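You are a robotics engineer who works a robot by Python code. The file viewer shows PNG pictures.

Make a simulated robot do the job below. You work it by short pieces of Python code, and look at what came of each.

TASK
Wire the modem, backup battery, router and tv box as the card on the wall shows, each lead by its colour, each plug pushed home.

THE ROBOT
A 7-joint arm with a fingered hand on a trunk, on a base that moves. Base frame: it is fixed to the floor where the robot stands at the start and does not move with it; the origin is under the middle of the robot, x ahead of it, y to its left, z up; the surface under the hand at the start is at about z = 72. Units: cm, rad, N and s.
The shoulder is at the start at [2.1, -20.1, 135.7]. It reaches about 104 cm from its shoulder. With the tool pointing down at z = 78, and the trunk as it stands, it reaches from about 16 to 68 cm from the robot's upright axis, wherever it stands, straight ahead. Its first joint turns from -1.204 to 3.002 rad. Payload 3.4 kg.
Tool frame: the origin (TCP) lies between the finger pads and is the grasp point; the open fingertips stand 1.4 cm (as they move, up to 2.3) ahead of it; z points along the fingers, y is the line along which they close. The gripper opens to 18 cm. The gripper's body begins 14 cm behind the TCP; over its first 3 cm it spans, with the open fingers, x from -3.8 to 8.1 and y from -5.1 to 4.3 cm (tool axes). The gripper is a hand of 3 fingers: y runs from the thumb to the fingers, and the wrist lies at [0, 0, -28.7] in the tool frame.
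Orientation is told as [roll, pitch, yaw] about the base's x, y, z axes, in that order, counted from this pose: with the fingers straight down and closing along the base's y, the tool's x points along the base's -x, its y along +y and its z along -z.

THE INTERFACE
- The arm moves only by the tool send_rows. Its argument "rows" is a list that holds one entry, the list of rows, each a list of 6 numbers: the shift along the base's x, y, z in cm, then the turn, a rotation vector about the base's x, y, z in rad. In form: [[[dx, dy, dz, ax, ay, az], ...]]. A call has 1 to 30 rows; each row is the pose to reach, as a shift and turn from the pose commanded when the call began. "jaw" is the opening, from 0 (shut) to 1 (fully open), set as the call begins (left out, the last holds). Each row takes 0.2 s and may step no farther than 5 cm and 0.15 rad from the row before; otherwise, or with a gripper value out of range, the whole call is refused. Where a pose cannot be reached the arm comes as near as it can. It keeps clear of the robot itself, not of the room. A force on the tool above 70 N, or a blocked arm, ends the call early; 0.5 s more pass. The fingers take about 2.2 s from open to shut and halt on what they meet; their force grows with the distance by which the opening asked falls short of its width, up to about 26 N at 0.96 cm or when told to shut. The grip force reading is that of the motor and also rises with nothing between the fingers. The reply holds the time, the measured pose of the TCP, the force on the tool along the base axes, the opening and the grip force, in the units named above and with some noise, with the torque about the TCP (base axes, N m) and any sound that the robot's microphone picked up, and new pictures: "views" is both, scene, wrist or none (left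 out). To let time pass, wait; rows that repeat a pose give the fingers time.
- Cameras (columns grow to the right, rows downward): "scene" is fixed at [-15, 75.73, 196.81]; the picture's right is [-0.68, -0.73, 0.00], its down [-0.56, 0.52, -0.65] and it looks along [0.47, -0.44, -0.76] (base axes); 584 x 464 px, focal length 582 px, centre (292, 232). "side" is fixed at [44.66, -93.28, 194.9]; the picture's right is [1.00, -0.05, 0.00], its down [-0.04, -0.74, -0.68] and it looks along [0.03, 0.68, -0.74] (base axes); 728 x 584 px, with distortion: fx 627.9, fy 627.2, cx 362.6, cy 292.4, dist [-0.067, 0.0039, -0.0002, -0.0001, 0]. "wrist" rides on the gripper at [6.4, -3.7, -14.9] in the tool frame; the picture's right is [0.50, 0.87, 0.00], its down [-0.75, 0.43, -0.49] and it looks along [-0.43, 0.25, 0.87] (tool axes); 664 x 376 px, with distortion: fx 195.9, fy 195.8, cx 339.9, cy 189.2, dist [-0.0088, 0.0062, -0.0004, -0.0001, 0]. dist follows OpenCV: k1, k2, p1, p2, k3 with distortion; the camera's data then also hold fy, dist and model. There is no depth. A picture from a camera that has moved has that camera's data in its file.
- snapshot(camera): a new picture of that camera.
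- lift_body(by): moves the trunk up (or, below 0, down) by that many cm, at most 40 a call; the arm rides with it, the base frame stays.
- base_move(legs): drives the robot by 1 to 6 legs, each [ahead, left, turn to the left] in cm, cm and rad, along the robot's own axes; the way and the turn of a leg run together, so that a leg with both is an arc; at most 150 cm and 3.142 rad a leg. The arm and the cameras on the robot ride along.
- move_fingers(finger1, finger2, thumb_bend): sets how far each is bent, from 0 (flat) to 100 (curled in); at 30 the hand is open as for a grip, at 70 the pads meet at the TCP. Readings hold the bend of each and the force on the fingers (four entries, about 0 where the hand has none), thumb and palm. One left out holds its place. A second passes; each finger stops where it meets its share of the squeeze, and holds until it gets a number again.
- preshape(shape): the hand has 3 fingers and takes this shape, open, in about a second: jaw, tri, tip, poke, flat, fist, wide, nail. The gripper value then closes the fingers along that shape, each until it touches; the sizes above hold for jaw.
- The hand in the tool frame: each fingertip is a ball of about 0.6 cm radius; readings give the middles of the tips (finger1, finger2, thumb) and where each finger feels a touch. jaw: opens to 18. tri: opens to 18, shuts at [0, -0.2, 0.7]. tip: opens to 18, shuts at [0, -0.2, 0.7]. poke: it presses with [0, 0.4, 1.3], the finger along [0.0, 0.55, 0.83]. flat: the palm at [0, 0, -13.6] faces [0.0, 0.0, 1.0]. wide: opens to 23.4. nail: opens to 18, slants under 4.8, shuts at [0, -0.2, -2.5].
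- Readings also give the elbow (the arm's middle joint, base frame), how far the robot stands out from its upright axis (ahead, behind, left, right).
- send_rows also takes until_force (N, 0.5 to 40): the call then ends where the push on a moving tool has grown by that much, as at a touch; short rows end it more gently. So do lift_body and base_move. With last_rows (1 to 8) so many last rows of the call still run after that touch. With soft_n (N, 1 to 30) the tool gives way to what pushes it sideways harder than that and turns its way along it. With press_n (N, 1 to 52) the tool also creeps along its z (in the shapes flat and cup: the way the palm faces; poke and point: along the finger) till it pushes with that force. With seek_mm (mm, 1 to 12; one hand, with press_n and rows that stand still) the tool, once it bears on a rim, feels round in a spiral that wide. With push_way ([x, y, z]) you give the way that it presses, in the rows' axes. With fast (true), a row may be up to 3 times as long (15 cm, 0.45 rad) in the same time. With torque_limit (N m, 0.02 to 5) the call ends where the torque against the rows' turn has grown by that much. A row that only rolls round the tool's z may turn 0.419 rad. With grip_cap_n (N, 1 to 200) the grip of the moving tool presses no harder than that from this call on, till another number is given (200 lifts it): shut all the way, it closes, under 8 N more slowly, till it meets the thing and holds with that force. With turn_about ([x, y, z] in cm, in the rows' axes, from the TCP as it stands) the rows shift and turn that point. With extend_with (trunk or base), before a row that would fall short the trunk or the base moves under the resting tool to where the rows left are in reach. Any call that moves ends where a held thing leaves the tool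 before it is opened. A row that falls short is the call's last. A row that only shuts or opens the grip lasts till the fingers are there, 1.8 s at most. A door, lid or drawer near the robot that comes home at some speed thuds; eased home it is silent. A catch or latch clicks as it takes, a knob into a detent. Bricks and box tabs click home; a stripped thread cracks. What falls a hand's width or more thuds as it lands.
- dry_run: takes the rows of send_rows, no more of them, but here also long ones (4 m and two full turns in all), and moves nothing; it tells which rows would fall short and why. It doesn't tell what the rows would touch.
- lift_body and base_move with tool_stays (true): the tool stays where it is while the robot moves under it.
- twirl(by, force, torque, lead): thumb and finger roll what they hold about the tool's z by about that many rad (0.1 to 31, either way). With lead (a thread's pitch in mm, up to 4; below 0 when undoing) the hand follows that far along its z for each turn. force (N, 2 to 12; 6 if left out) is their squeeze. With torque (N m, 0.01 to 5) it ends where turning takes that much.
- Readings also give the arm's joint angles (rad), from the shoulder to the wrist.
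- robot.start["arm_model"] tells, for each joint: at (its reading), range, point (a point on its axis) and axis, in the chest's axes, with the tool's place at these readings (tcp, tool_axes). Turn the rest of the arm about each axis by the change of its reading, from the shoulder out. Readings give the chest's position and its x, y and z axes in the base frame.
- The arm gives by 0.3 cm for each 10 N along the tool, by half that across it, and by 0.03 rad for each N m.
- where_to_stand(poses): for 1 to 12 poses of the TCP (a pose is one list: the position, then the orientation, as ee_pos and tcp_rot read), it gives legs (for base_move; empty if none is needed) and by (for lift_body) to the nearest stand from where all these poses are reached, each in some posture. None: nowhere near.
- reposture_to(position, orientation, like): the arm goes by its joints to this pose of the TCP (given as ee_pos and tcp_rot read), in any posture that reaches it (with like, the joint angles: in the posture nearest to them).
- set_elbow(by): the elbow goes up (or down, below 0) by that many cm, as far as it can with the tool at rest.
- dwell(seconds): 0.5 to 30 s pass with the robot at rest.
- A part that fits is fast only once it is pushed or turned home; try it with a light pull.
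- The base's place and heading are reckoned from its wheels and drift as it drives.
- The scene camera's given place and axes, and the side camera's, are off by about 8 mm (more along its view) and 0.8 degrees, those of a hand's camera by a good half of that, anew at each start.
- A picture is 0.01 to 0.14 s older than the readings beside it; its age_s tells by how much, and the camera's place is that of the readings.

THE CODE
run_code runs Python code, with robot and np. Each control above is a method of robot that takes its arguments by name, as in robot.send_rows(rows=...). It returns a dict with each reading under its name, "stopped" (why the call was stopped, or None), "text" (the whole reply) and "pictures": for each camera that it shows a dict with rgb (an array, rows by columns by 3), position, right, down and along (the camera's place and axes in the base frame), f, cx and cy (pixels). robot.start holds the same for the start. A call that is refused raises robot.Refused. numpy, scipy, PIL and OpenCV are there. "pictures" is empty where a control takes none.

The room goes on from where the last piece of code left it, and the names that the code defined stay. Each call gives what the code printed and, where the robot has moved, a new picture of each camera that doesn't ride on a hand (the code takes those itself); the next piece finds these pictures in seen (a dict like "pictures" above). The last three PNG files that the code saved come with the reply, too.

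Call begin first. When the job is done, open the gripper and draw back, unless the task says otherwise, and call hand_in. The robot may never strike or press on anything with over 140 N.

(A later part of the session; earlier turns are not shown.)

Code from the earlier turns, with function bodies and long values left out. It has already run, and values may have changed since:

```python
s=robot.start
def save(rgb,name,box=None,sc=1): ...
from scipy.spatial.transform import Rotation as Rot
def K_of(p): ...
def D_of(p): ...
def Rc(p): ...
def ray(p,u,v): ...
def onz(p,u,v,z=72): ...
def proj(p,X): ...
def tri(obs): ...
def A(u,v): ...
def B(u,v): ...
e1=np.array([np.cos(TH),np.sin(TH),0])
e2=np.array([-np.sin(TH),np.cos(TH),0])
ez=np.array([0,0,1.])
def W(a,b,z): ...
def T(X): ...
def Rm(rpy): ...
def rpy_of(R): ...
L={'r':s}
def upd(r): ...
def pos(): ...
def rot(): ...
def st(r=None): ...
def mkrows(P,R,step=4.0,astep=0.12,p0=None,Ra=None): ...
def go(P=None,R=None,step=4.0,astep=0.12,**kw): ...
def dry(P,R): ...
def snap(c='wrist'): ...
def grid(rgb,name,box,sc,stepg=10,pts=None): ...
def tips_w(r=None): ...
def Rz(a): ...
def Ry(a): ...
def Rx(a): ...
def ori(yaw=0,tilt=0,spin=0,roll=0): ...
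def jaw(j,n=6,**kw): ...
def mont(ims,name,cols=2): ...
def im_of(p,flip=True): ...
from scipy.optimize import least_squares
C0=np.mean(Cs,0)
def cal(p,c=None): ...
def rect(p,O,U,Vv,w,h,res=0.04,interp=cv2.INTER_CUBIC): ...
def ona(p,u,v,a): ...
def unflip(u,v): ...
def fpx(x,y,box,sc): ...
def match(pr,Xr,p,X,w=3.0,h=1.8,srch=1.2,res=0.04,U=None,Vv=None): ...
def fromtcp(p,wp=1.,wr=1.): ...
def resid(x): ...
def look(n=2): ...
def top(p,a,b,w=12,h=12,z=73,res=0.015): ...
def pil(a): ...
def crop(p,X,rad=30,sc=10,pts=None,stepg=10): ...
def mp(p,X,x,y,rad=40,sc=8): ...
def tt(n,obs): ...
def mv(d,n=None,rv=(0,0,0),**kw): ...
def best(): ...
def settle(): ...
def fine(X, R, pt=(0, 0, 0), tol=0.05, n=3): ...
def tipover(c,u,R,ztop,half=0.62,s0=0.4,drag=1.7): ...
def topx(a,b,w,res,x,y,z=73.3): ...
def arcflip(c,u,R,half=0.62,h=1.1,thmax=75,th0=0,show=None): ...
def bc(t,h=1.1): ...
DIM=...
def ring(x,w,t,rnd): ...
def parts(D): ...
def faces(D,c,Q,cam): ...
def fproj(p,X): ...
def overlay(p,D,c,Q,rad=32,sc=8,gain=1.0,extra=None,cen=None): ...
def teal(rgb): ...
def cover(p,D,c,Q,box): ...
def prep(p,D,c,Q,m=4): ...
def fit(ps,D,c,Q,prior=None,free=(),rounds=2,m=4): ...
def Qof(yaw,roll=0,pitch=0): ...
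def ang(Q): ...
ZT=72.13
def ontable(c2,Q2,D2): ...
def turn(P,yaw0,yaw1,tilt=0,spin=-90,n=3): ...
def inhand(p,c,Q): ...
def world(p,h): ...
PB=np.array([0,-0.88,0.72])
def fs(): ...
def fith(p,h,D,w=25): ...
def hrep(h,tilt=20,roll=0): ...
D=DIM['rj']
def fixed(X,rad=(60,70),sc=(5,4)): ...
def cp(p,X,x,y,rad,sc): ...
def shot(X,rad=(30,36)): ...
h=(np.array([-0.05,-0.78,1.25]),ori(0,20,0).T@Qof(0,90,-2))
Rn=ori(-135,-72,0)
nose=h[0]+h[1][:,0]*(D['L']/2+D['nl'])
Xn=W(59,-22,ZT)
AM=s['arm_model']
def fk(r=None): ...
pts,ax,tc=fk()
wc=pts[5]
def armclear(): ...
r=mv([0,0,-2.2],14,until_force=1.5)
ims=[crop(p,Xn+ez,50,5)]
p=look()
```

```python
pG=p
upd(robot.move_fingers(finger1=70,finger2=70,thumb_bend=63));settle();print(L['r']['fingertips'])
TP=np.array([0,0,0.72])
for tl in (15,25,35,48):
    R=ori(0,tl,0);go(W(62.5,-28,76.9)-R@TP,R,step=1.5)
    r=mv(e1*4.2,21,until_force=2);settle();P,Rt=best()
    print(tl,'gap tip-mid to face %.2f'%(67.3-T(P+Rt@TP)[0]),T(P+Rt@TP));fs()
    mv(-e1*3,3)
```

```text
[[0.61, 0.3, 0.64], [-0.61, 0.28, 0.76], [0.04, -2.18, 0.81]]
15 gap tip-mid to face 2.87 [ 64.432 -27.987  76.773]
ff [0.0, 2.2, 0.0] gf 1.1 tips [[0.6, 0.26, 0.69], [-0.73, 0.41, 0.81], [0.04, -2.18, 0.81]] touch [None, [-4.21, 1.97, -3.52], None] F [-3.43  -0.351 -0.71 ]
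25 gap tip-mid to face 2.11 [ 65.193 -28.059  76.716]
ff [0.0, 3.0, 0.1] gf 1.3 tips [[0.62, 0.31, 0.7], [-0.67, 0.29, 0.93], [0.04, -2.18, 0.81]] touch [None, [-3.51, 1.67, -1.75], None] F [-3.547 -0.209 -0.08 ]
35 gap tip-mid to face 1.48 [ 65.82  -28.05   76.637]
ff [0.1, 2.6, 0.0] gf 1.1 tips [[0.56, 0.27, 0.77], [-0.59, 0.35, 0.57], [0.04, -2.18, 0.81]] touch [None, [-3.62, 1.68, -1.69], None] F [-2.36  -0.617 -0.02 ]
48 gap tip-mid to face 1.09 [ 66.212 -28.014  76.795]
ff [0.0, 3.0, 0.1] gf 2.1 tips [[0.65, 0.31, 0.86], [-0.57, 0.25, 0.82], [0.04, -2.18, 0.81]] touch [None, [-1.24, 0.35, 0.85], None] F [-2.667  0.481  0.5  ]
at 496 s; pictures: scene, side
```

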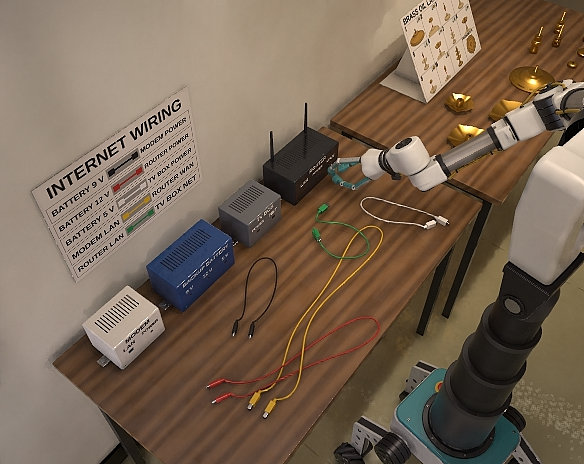

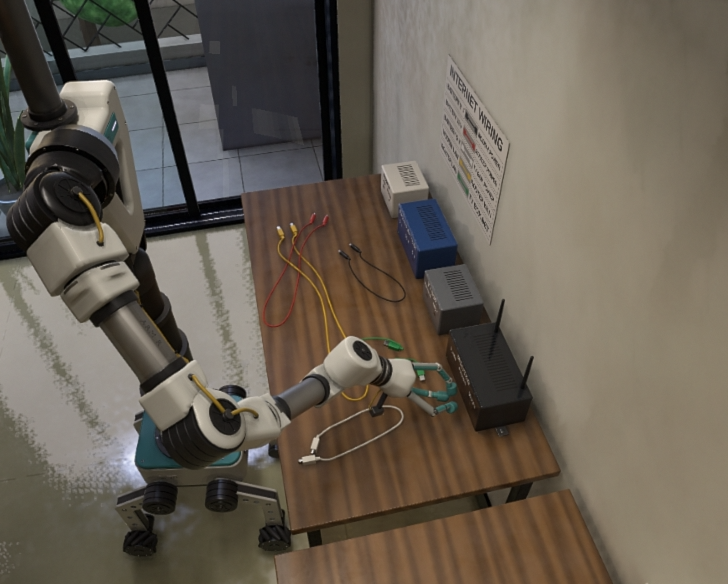

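```python
go(W(58,-24,84),ori(0,25,0),step=2)
upd(robot.move_fingers(finger1=69,finger2=69,thumb_bend=59));settle();print(L['r']['fingertips'])
c=W(60.0,-17.5,72.73);Q=Qof(-95,0)
c,Q,_,e=fit([pG],D,c,Q,ontable);print(T(c),ang(Q),e)
yw=ang(Q)[0];TL=25;R=ori(yw,TL,0)
go(W(59,-17,82),ori(-50,10,0));go(c+ez*3.5-R@PB,R,step=1.5);st();armclear()
p=look();c,Q,_,e=fit([pG,p],D,c,Q,ontable);print(T(c),ang(Q),e)
c1,Q1,_,e=fit([p],D,c,Q,ontable);print(T(c1),ang(Q1),e)
mont([overlay(q,D,c,Q,40,6,1.4) for q in(pG,p)],'a.png')
```

```text
[[0.66, 0.36, 0.78], [-0.77, 0.42, 0.74], [0.02, -3.22, 0.76]]
[ 59.902 -17.357  73.106] [-91.329   8.94   12.056] 6.799383158783119
t 503.5 T [ 60.798 -17.21   77.2  ] rpy [-0.005, -0.438, -1.427] F [0.676 0.391 0.   ] w 2.15 gf 0.0 stop None q [1.007, 0.007, -1.576, 0.906, 0.824, -1.564, 0.888]
arm clear: table 24.0 wall 16.4 elbow [ 31.574 -22.304 115.053]
[ 59.917 -17.351  72.978] [-92.516   4.931   7.354] 6.771939883571535
[ 59.953 -17.429  72.903] [-91.713   3.811   6.655] 6.772925289359595
at 505 s; pictures: scene, side, a.png
```

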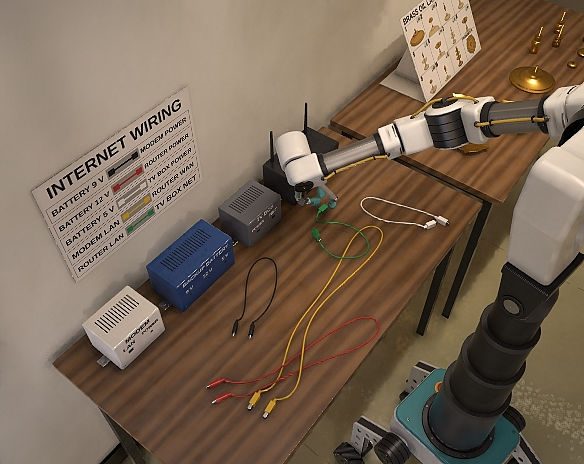

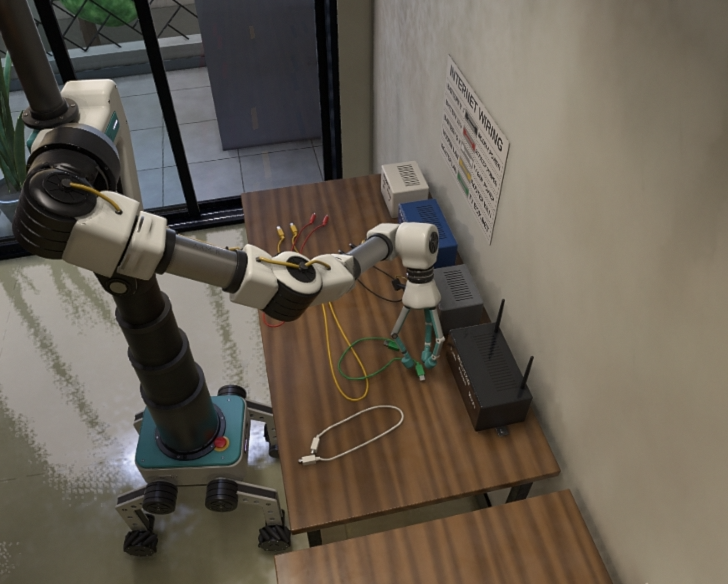

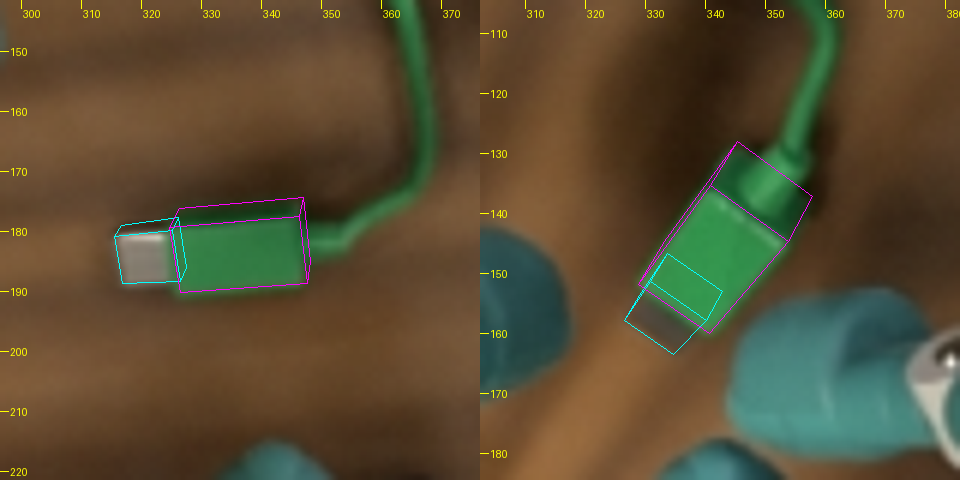

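```python
def flat(c2,Q2,D2): return [(c2[2]-ZT-D2['t']/2)*40,Q2[2,0]*1000,Q2[2,1]*1000]
c1,Q1,_,e=fit([pG,p],D,c,Qof(ang(Q)[0]),flat);print(T(c1),ang(Q1),e)
c2,Q2,D2,e=fit([pG,p],D,c1,Q1,flat,free=('L','w','t','nl','nw'));print(T(c2),ang(Q2),e,D2)
mont([overlay(q,D,c1,Q1,24,12,1.4) for q in(pG,p)]+[crop(dict(q,rgb=q['rgb']*1.6),c1,24,12) for q in(pG,p)],'a.png')
```

```text
[ 59.873 -17.421  72.936] [-94.172   1.618   0.12 ] 9.288155570517864
[ 59.872 -17.479  72.903] [-94.613   0.023   0.024] 6.883851461541131 {'L': np.float64(2.6258473263783033), 'w': np.float64(1.5984082343631791), 't': np.float64(1.169675197271861), 'nl': np.float64(1.140379580577479), 'nw': np.float64(1.3048616188244144), 'nt': 0.8, 'rl': 0.9, 'r0': 0.42, 'r1': 0.28, 'round': False}
at 505 s; pictures: a.png
```

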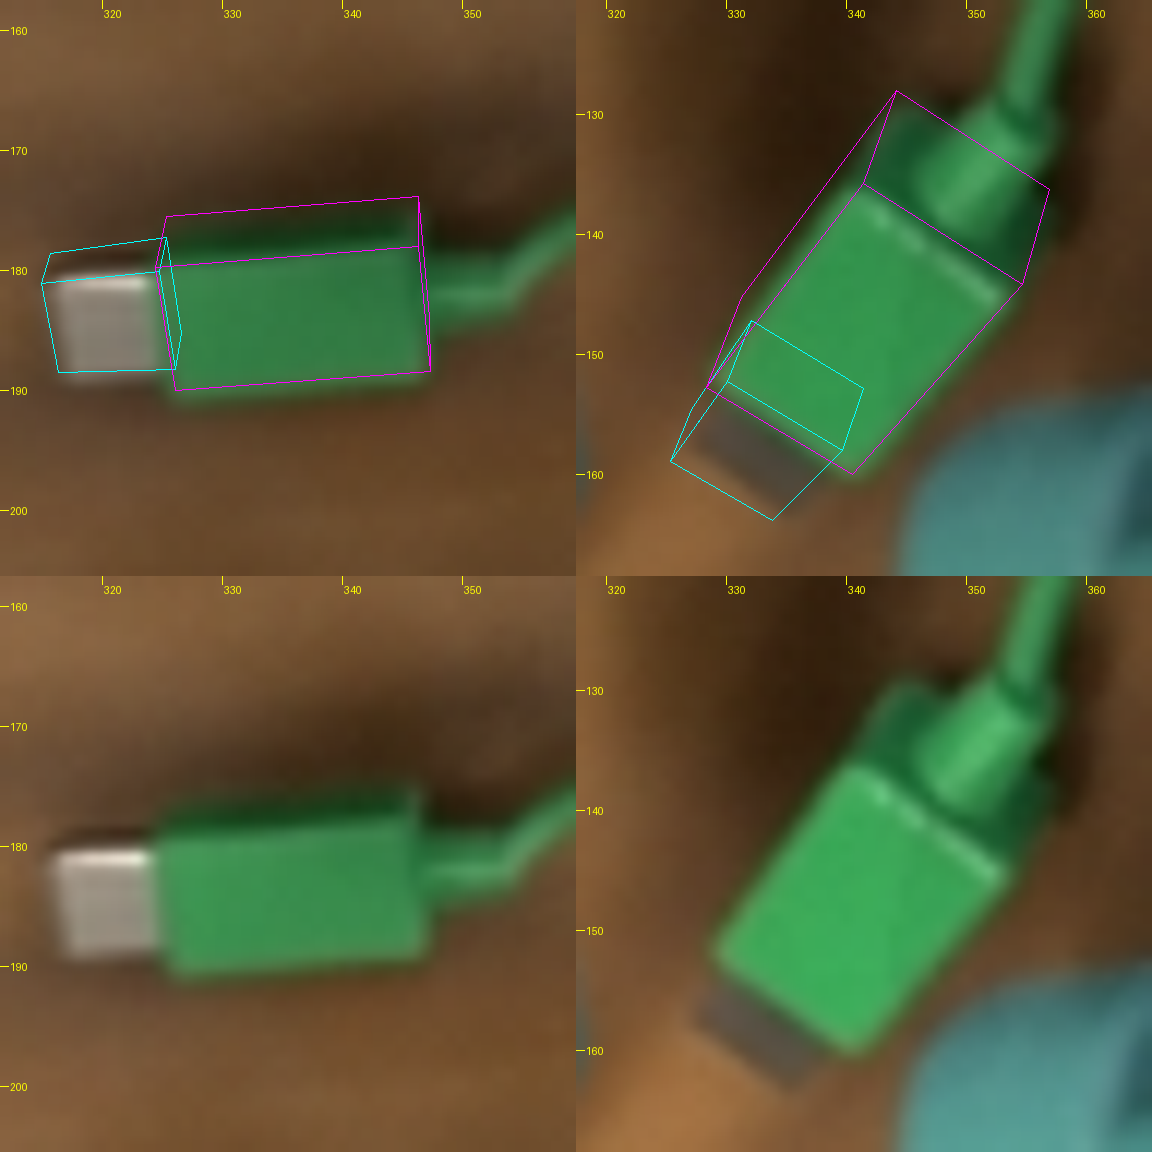

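```python
DIM['rj'].update(L=2.7,w=1.55,t=1.2,nl=1.2,nw=1.22);DIM['usb'].update(w=1.55,t=1.2);ZT=72.15;D=DIM['rj']
c=c2.copy();Q=Q2.copy();c[2]=ZT+.6
def grasp(c,Q,D,TL=25,back=0.4,cap=14,wid=None,zg=None,yw=None):
    yw=ang(Q)[0] if yw is None else yw;R=ori(yw,TL,0);f=Rz(np.radians(yw))@e1
    wid=wid or D['w']
    PB=np.array([0,-0.35-wid/2,0.72])
    X=c-f*back;X[2]=zg or ZT+0.66+0.72*np.sin(np.radians(TL))
    go(X+ez*2-R@PB,R,step=1);fine(X+ez*2,R,PB,n=2);r=mv([0,0,-2],10,until_force=1.5,grip_cap_n=cap);e=fine(X,R,PB,n=1)
    pa=look();print('at grasp',T(pa['Pt']+pa['Rt']@PB-X));fs()
    return pa
def close():
    upd(robot.move_fingers(finger1=70,finger2=70,thumb_bend=72));p=look();fs();return p
pa=grasp(c,Q,D)
c1,Q1,_,e=fit([pa],D,c,Q,flat);print(T(c1-c),ang(Q1),e)
mont([overlay(pa,D,c,Q,32,8,1.4),overlay(pa,D,c1,Q1,32,8,1.4)],'a.png')
```

```text
at grasp [ 0.069 -0.048 -0.057]
ff [0.0, 0.1, 0.0] gf 0.2 tips [[0.66, 0.36, 0.78], [-0.77, 0.42, 0.74], [0.02, -3.22, 0.76]] touch None F [ 0.345  0.235 -0.04 ]
[ 0.016 -0.332 -0.133] [-96.333   0.206   0.036] 8.34329185724674
at 513 s; pictures: scene, side, a.png
```

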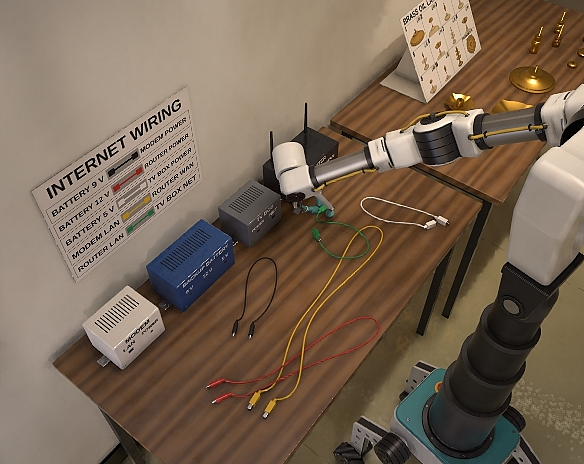

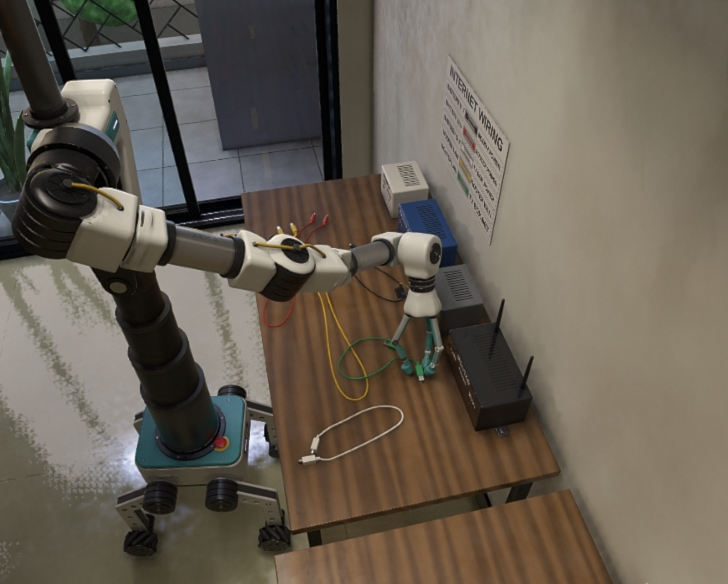

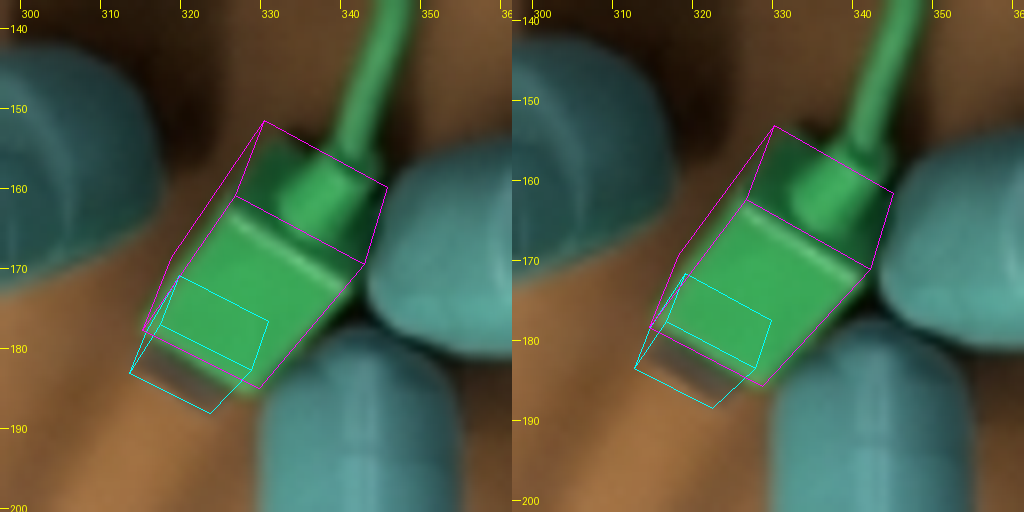

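```python
def fitc(ps,D,c,Q,tb,rb,rounds=2,m=4,sig=None):
    # fit with only the given shifts (world vectors tb) and turns (world axes rb)
    tb=np.array(tb,float).reshape(-1,3);rb=np.array(rb,float).reshape(-1,3);n=len(tb)+len(rb)
    for rd in range(rounds):
        pre=[prep(p,D,c,Q,m) for p in ps]
        def unpack(x): return c+x[:len(tb)]@tb,Rot.from_rotvec(x[len(tb):]@rb).as_matrix()@Q
        def res(x):
            c2,Q2=unpack(x);out=[]
            for p,(box,_,mask,Bg,I) in zip(ps,pre):
                C=np.array([k[mask] for k in cover(p,D,c2,Q2,box)]).T;A_=np.c_[C,Bg*(1-C.sum(1))[:,None]]
                co=np.linalg.solve(A_.T@A_+1e-3*np.eye(A_.shape[1]),A_.T@I);out.append((A_@co-I).ravel()/15)
            return np.concatenate(out)
        hs=np.r_[[.03]*len(tb),[.03]*len(rb)]
        def jac(x): return np.array([(res(x+np.eye(n)[i]*hs[i])-res(x-np.eye(n)[i]*hs[i]))/(2*hs[i]) for i in range(n)]).T
        o=least_squares(res,np.zeros(n),jac,x_scale=hs*5,max_nfev=15,loss='soft_l1');c,Q=unpack(o.x)
    return c,Q,np.sqrt((o.fun**2).mean())*15
c3,Q3,e=fitc([pG,p,pa],D,c2,Q2,np.eye(3),[ez]);print(T(c3),ang(Q3),e)
c1,Q1,e=fitc([pa],D,c3,Q3,[e1,e2],[ez]);print(T(c1),ang(Q1),e)
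pb=close()
c4,Q4,e=fitc([pb],D,c1,Q1,[e1,e2],[ez]);print(T(c4),ang(Q4),e)
h=inhand(pb,c4,Q4);hrep(h,25)
ims=[overlay(pa,D,c1,Q1,28,8,1.4),overlay(pb,D,c4,Q4,28,8,1.4)]
mv([0,0,1],5);p=look();fs();ims.append(overlay(p,D,*world(p,h),28,8,1.4))
mont(ims,'a.png',3)
```

```text
[ 59.849 -17.448  72.94 ] [-94.858   0.023   0.024] 7.678383099504665
[ 59.848 -17.448  72.94 ] [-94.86    0.023   0.024] 8.855646442777566
ff [4.8, 4.5, 0.0] gf 8.7 tips [[0.51, 0.35, 0.71], [-0.58, 0.36, 0.76], [-0.01, -2.17, 0.89]] touch [[0.46, -0.12, 0.64], [-0.66, -0.01, 0.85], [-0.04, -1.76, 0.99]] F [ 0.163  0.124 -0.04 ]
[ 60.089 -17.515  72.94 ] [-93.917   0.023   0.024] 8.945320877017716
in hand c [-0.286 -0.977  0.996] yaw,pitch,roll [0.687 0.234 0.274]
ff [4.7, 4.4, 0.1] gf 8.4 tips [[0.51, 0.35, 0.71], [-0.58, 0.36, 0.76], [-0.01, -2.17, 0.89]] touch [[0.47, -0.14, 0.67], [-0.56, -0.11, 0.93], [0.03, -1.68, 0.94]] F [-0.261  0.076 -0.15 ]
at 518 s; pictures: scene, side, a.png
```

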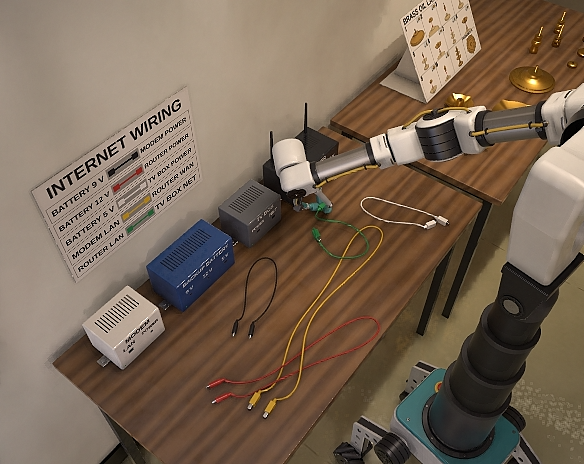

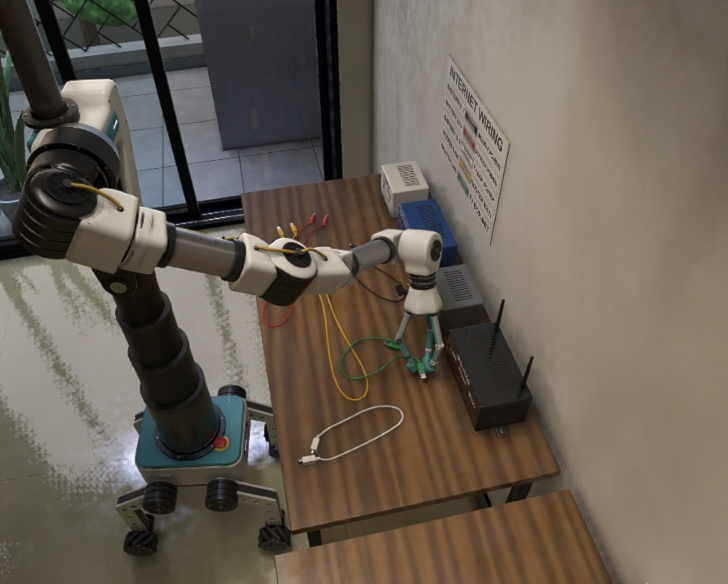

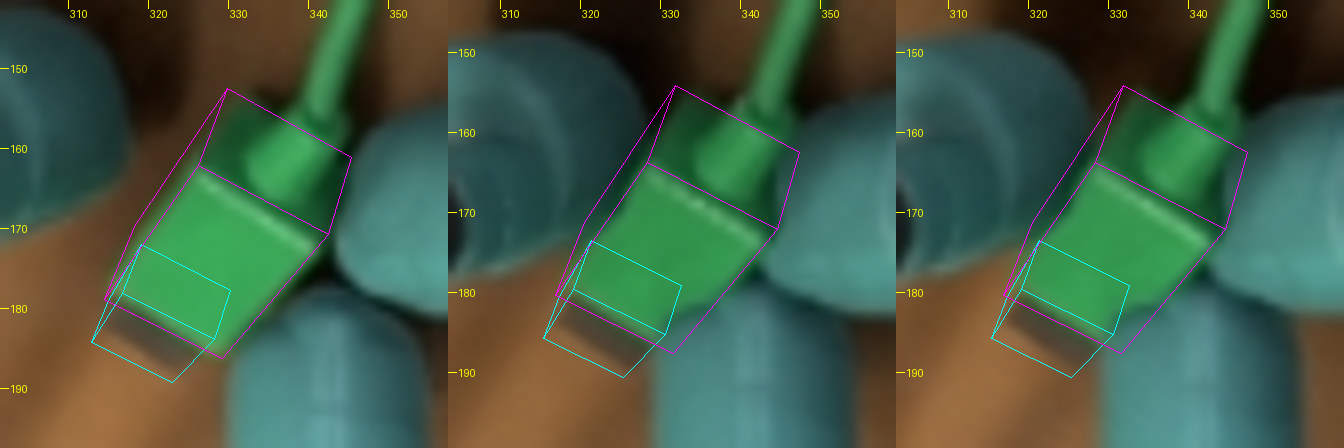

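```python
SOCK={'LAN':W(67.33,-18.23,76.58),'RPOW':W(67.3,-24.72,76.6),'WAN':W(67.28,-31.22,76.6),'TPOW':W(67.47,2.58,76.57),'NET':W(67.42,-3.88,76.57)}
rayh=(h[0]-C0)/np.linalg.norm(h[0]-C0)
h=(h[0]+rayh*0.2,h[1])
def nose_of(h,D): return h[0]+h[1][:,0]*(D['L']/2+D['nl'])
def Rins(h): return Qof(0)@h[1].T
def sockrect(S_,w,t): return np.array([S_+e2*i*w/2+ez*j*t/2 for i,j in[(1,1),(1,-1),(-1,-1),(-1,1)]])
go(pos()+ez*5,step=1.5)
R=Rins(h);S_=SOCK['LAN'];nz=nose_of(h,D)
go(W(58,-17,80),ori(-45,20,0),step=1.5,astep=.1)
go(S_-e1*3-R@nz,R,step=1.5,astep=.1);st();armclear();p1=look();fs()
fine(S_-e1*1.2,R,nz);p=look()
mont([overlay(q,D,*world(q,h),45,7,1.8,[sockrect(S_,1.4,1.0)],S_-e1*1.5) for q in (p1,p)],'a.png')
mont([pil(2.2*rect(q,S_,-e2,-ez,5,5,0.01)) for q in (p1,p)],'b.png')
```

```text
t 523.5 T [ 60.939 -17.214  77.34 ] rpy [-0.009, -0.445, 0.162] F [ 0.034  0.197 -0.9  ] w 1.0 gf 8.7 stop None q [1.087, 0.511, -1.862, 1.595, 0.574, -0.955, -0.192]
arm clear: table 22.9 wall 29.3 elbow [ 26.244 -41.027 118.552]
ff [4.8, 4.3, 0.0] gf 9.1 tips [[0.51, 0.35, 0.71], [-0.58, 0.36, 0.76], [-0.01, -2.17, 0.89]] touch [[0.5, -0.09, 0.67], [-0.58, -0.13, 0.92], [0.01, -1.63, 0.86]] F [-0.056  0.263 -0.15 ]
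at 530 s; pictures: scene, side, a.png, b.png
```

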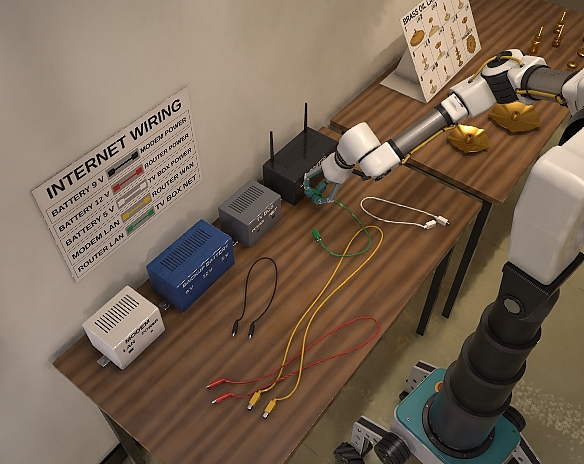

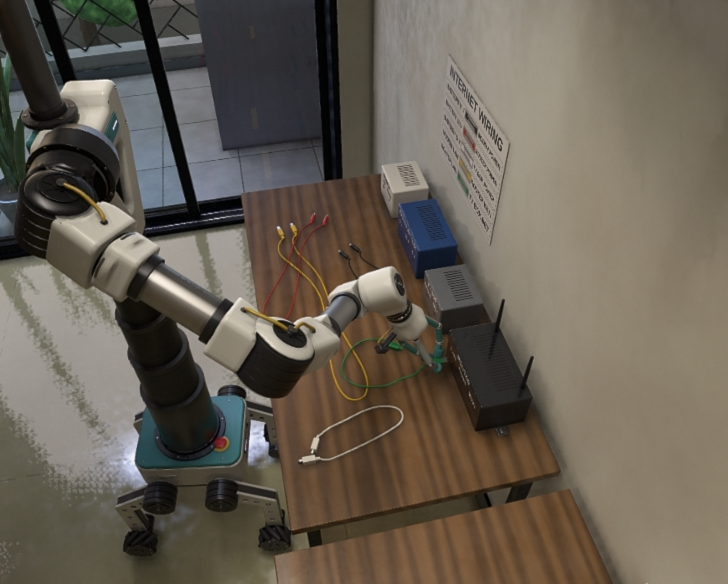

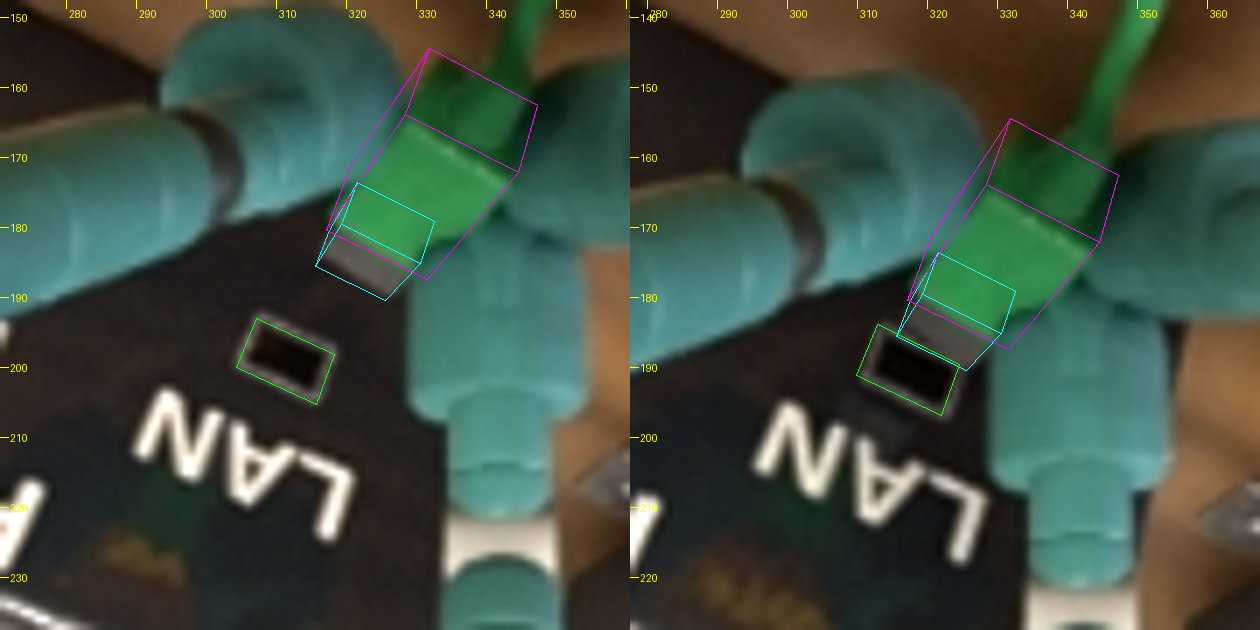

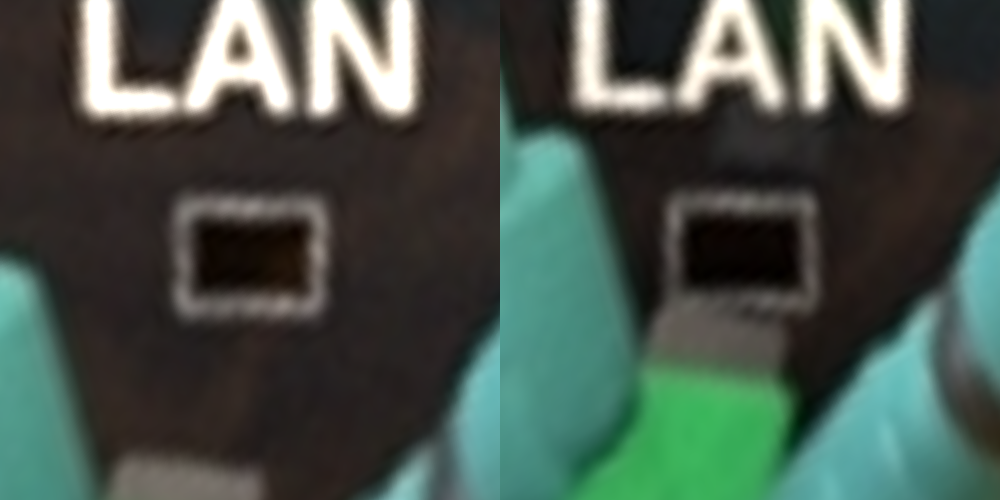

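```python
def depth(h,D,S_):
    P,Rt=best();return T(P+Rt@nose_of(h,D)-S_)
def sounds(r):
    for k in r:
        if 'sound' in k or 'heard' in k or 'mic' in k: print(k,r[k])
def hd(r): print(r['text'].split('time_s')[0].strip(),'|',r['stopped']);sounds(r)
mv(e2*0.04,1)
r=mv(e1*2.1,21,until_force=3);hd(r);p=look();fs();print('nose',depth(h,D,S_))
mont([overlay(p,D,*world(p,h),30,10,1.8,[sockrect(S_,1.4,1.0)],S_-e1*1.0),pil(2.2*rect(p,S_,-e2,-ez,6,6,0.01))],'a.png')
```

```text
| stopped in row 17: the force on the tool changed by as much as was asked; the commanded pose now lies on the row's line, as far along as the tool got
ff [4.8, 4.5, 0.0] gf 9.1 tips [[0.55, 0.34, 0.67], [-0.62, 0.18, 0.6], [0.04, -2.23, 0.99]] touch [[0.48, -0.1, 0.67], [-0.48, -0.12, 0.94], [-0.02, -1.78, 0.87]] F [-1.549 -0.037 -0.17 ]
nose [0.237 0.063 0.087]
at 535 s; pictures: scene, side, a.png
```

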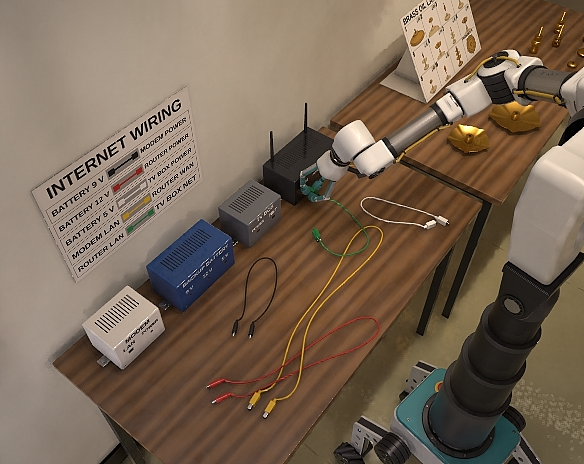

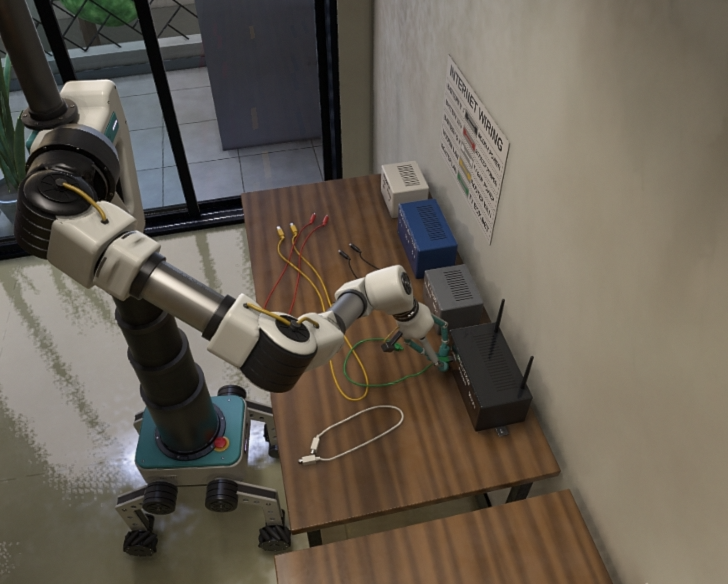

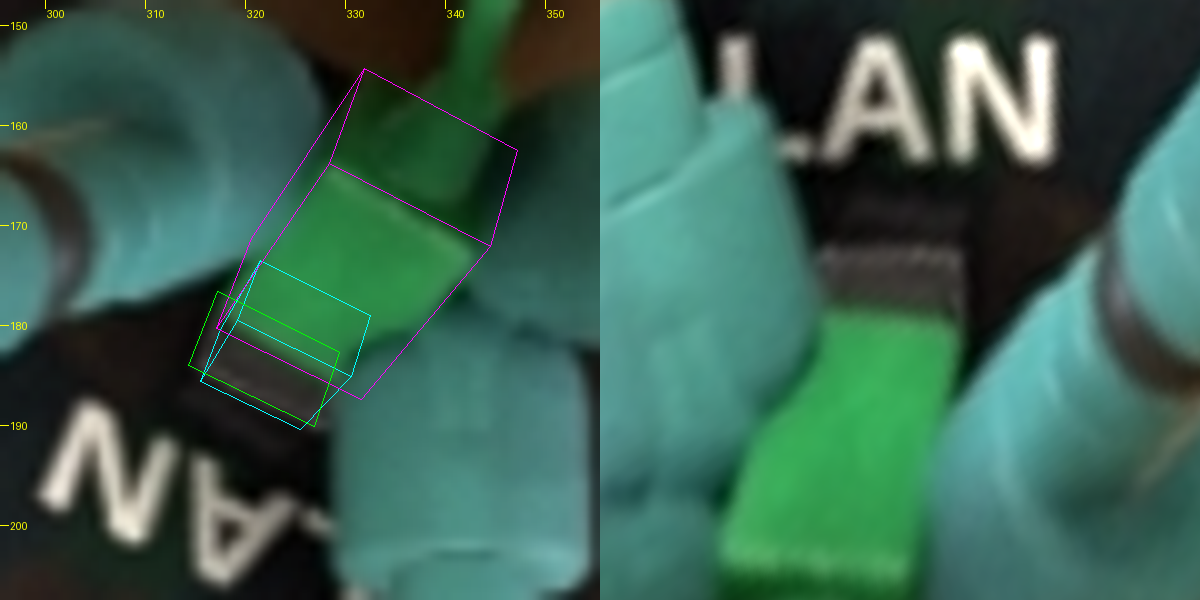

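```python
for k in range(5):
    r=mv(e1*0.15,2);sounds(r);settle();print('nose',depth(h,D,S_),end=' ');fs()
    if -T(L['r']['mean force'])[0]>6: break
p=look()
mont([overlay(p,D,*world(p,h),30,10,1.8,[sockrect(S_,1.4,1.0)],S_-e1*1.0),pil(2.2*rect(p,S_,-e2,-ez,6,6,0.01))],'a.png')
```

```text
nose [0.258 0.066 0.067] ff [4.9, 4.5, 0.0] gf 9.3 tips [[0.55, 0.34, 0.67], [-0.62, 0.18, 0.6], [0.04, -2.23, 0.99]] touch [[0.63, -0.08, 0.7], [-0.56, -0.05, 0.92], [-0.05, -1.81, 0.91]] F [-2.756 -0.62   0.39 ]
nose [ 0.425  0.015 -0.004] ff [4.8, 4.8, 0.0] gf 9.2 tips [[0.63, 0.23, 0.72], [-0.53, 0.24, 0.58], [0.04, -2.23, 0.99]] touch [[0.59, -0.09, 0.73], [-0.45, -0.14, 0.95], [-0.01, -1.78, 0.96]] F [-4.984 -0.773  0.28 ]
nose [ 0.508 -0.015  0.005] ff [4.5, 4.6, 0.0] gf 9.1 tips [[0.69, 0.17, 0.69], [-0.53, 0.24, 0.58], [0.04, -2.23, 0.99]] touch [[0.55, -0.28, 0.66], [-0.48, -0.12, 0.84], [-0.02, -1.74, 0.93]] F [-6.135 -1.325  0.55 ]
at 539 s; pictures: scene, side, a.png
```

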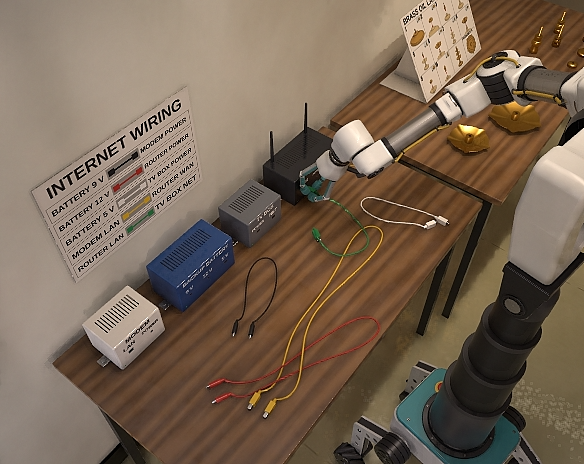

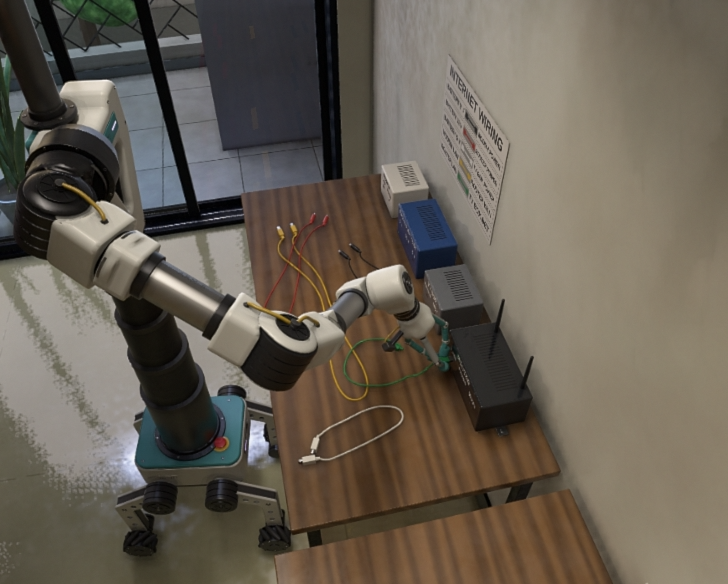

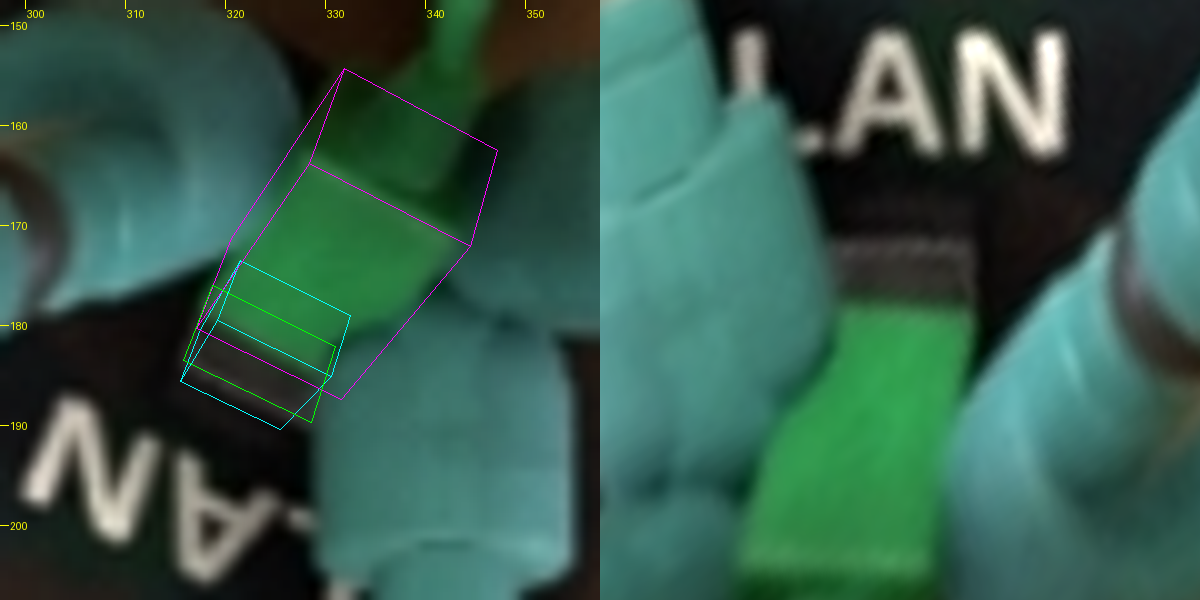

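```python
def probe(db,dz,F=2.5,adv=1.5):
    cur=depth(h,D,S_)
    mv(-e1*(cur[0]+0.45),4);fine(S_-e1*0.45+e2*db+ez*dz,R,nz,tol=0.04,n=2)
    r=mv(e1*adv,15,until_force=F);sounds(r);p=look(1);print((db,dz),'stopped' if r['stopped'] else 'free','nose',T(p['Pt']+p['Rt']@nz-S_),'F',T(L['r']['mean force']),L['r']['finger forces'][:2])
    return p
p=probe(0.0,-0.15)
mont([overlay(p,D,*world(p,h),30,10,1.8,[sockrect(S_,1.4,1.0)],S_-e1*1.0),pil(2.2*rect(p,S_,-e2,-ez,6,6,0.01))],'a.png')
```

```text
(0.0, -0.15) stopped nose [ 0.178 -0.015 -0.136] F [-1.217  0.007 -0.35 ] [4.9, 4.6]
at 546 s; pictures: scene, side, a.png
```

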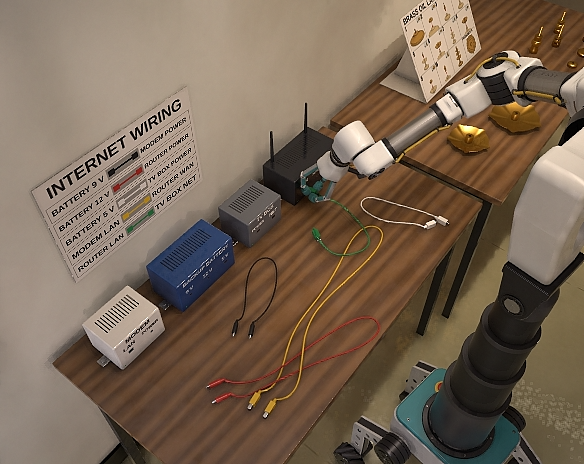

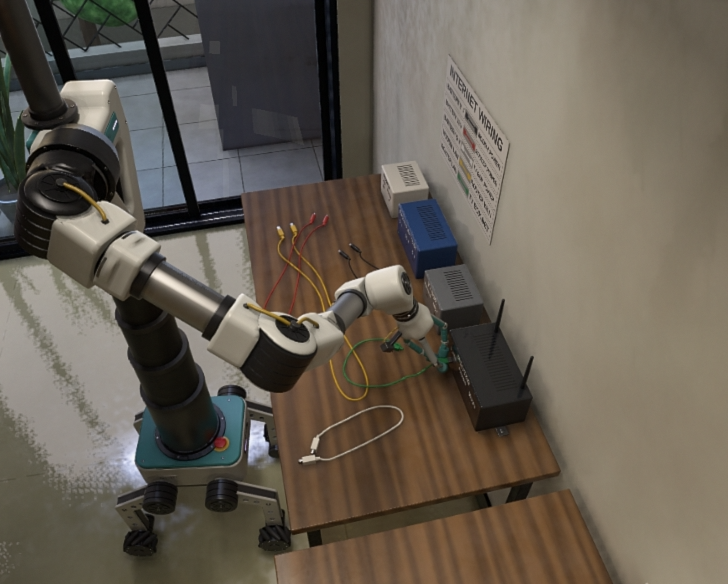

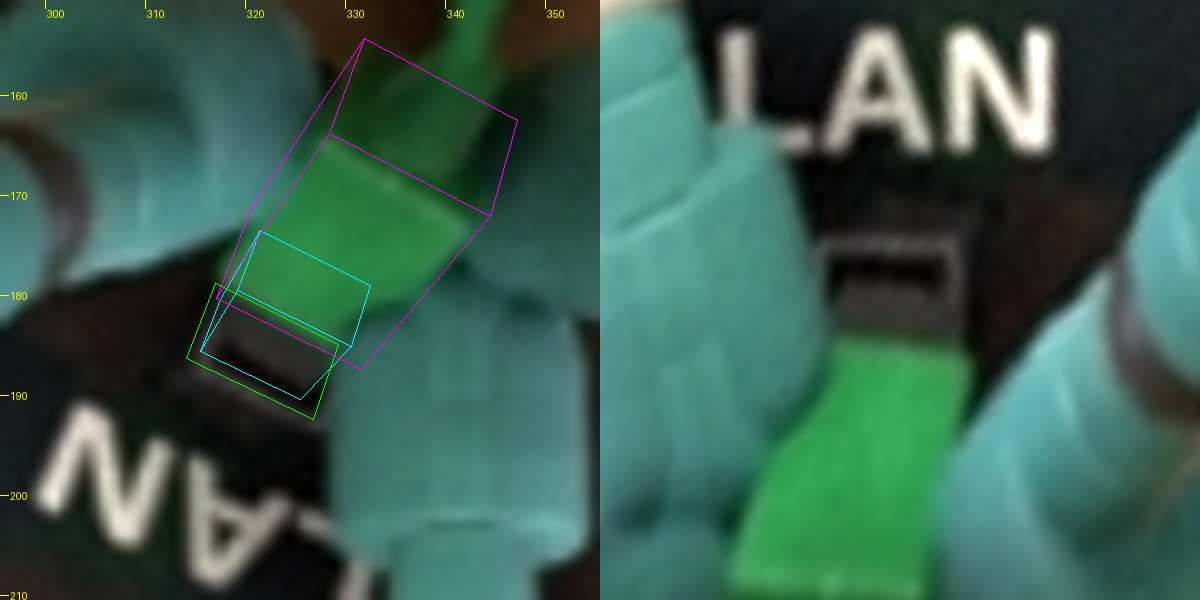

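```python
mv(-e1*0.9,4,grip_cap_n=24);upd(robot.move_fingers(finger1=70,finger2=70,thumb_bend=73));p=look(4);fs()
c,Q=world(p,h);rv=(c-p['position']);rv/=np.linalg.norm(rv);t1=np.cross(rv,ez);t1/=np.linalg.norm(t1);t2=np.cross(rv,t1)
c1,Q1,e=fitc([p],D,c,Q,[t1,t2],np.eye(3));print(T(c1-c),ang(Q),ang(Q1),e)
c2,Q2,e=fitc([p],D,c,Q,[t1,t2],[e1,ez]);print(T(c2-c),ang(Q2),e)
mont([overlay(p,D,c1,Q1,24,12,2.0),overlay(p,D,c2,Q2,24,12,2.0),pil(2.2*rect(p,S_-ez*1.3,-e2,-ez,5.76,5.76,0.01))],'a.png',3)
```

```text
ff [8.5, 6.1, 0.1] gf 14.6 tips [[0.66, 0.39, 0.64], [-0.62, 0.48, 0.83], [0.03, -1.97, 0.88]] touch [[0.69, 0.02, 0.81], [-0.58, 0.09, 0.82], [0.0, -1.55, 0.92]] F [-0.069  0.306 -0.56 ]
[-0.072  0.213 -0.029] [-0.071  0.021 -0.11 ] [ 2.005  4.436 -0.022] 4.741790494132479
[-0.016  0.229  0.036] [ 1.837 -0.015  2.821] 5.9084574033607575
at 550 s; pictures: scene, side, a.png
```

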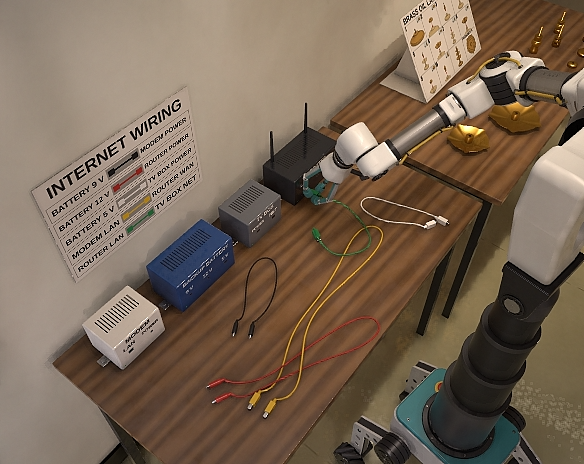

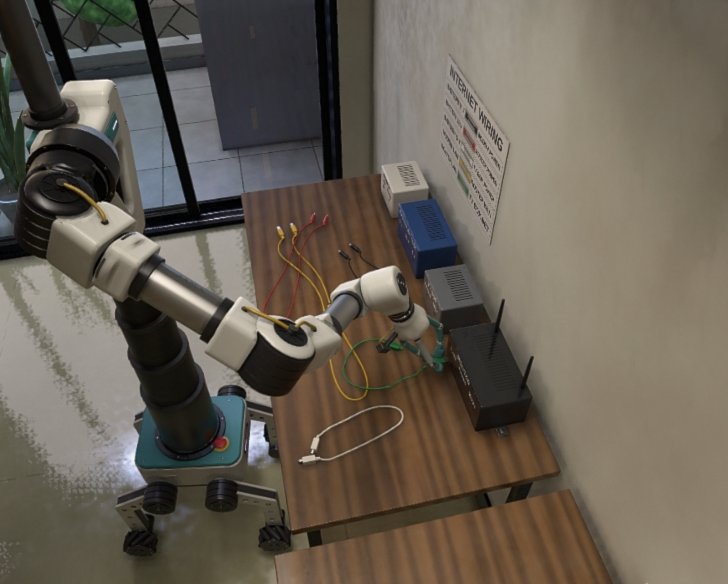

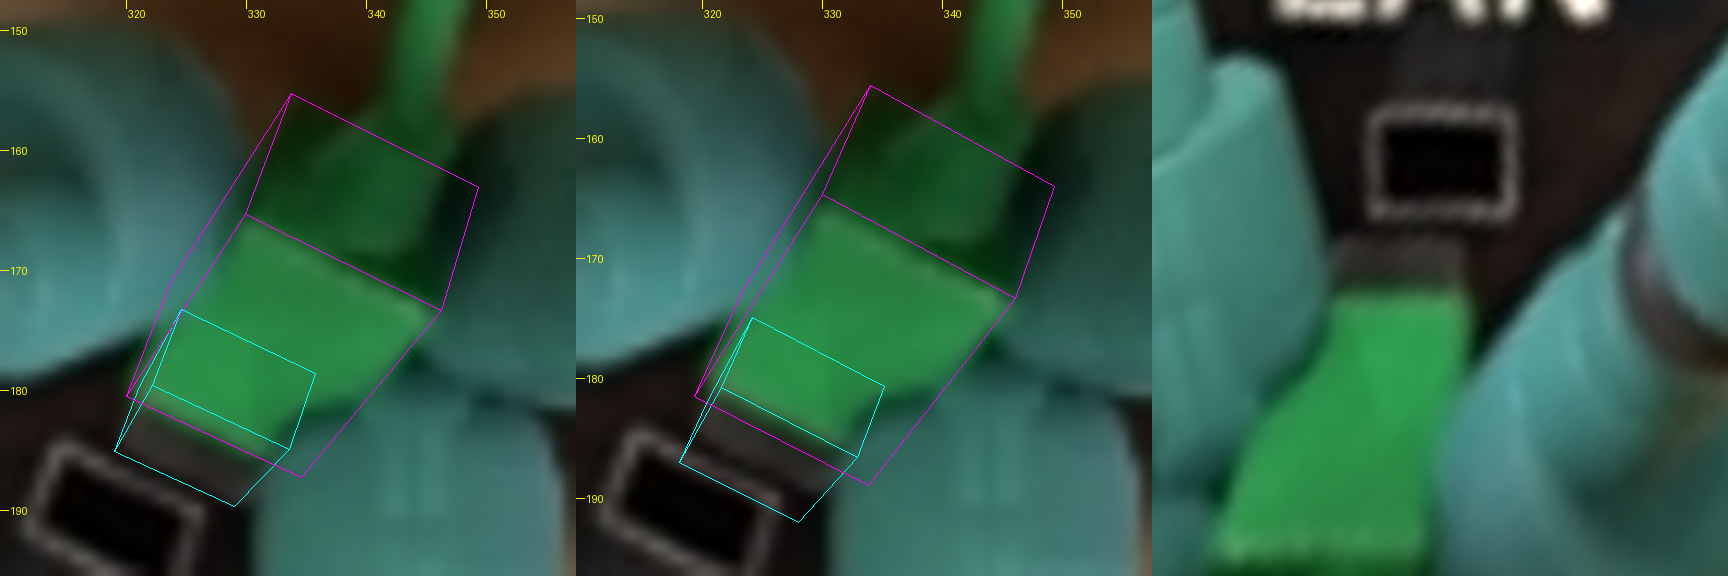

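```python
h=inhand(p,c1,Q1);nz=nose_of(h,D);R=Qof(0,0,2)@h[1].T
ims=[]
for db,dz in [(0,0.0),(0,0.12)]:
    p=probe(db,dz,4,adv=1.3);ims.append(pil(2.2*rect(p,S_-ez*.5,-e2,-ez,4,4,0.008)))
    if depth(h,D,S_)[0]>0.55: break
mont(ims,'a.png',3)
```

```text
(0, 0.0) stopped nose [ 0.46   0.002 -0.088] F [-0.7    0.415  0.25 ] [8.4, 6.3]
(0, 0.12) stopped nose [ 0.457 -0.089 -0.044] F [-1.124  0.306 -0.23 ] [8.4, 6.5]
at 566 s; pictures: scene, side, a.png
```

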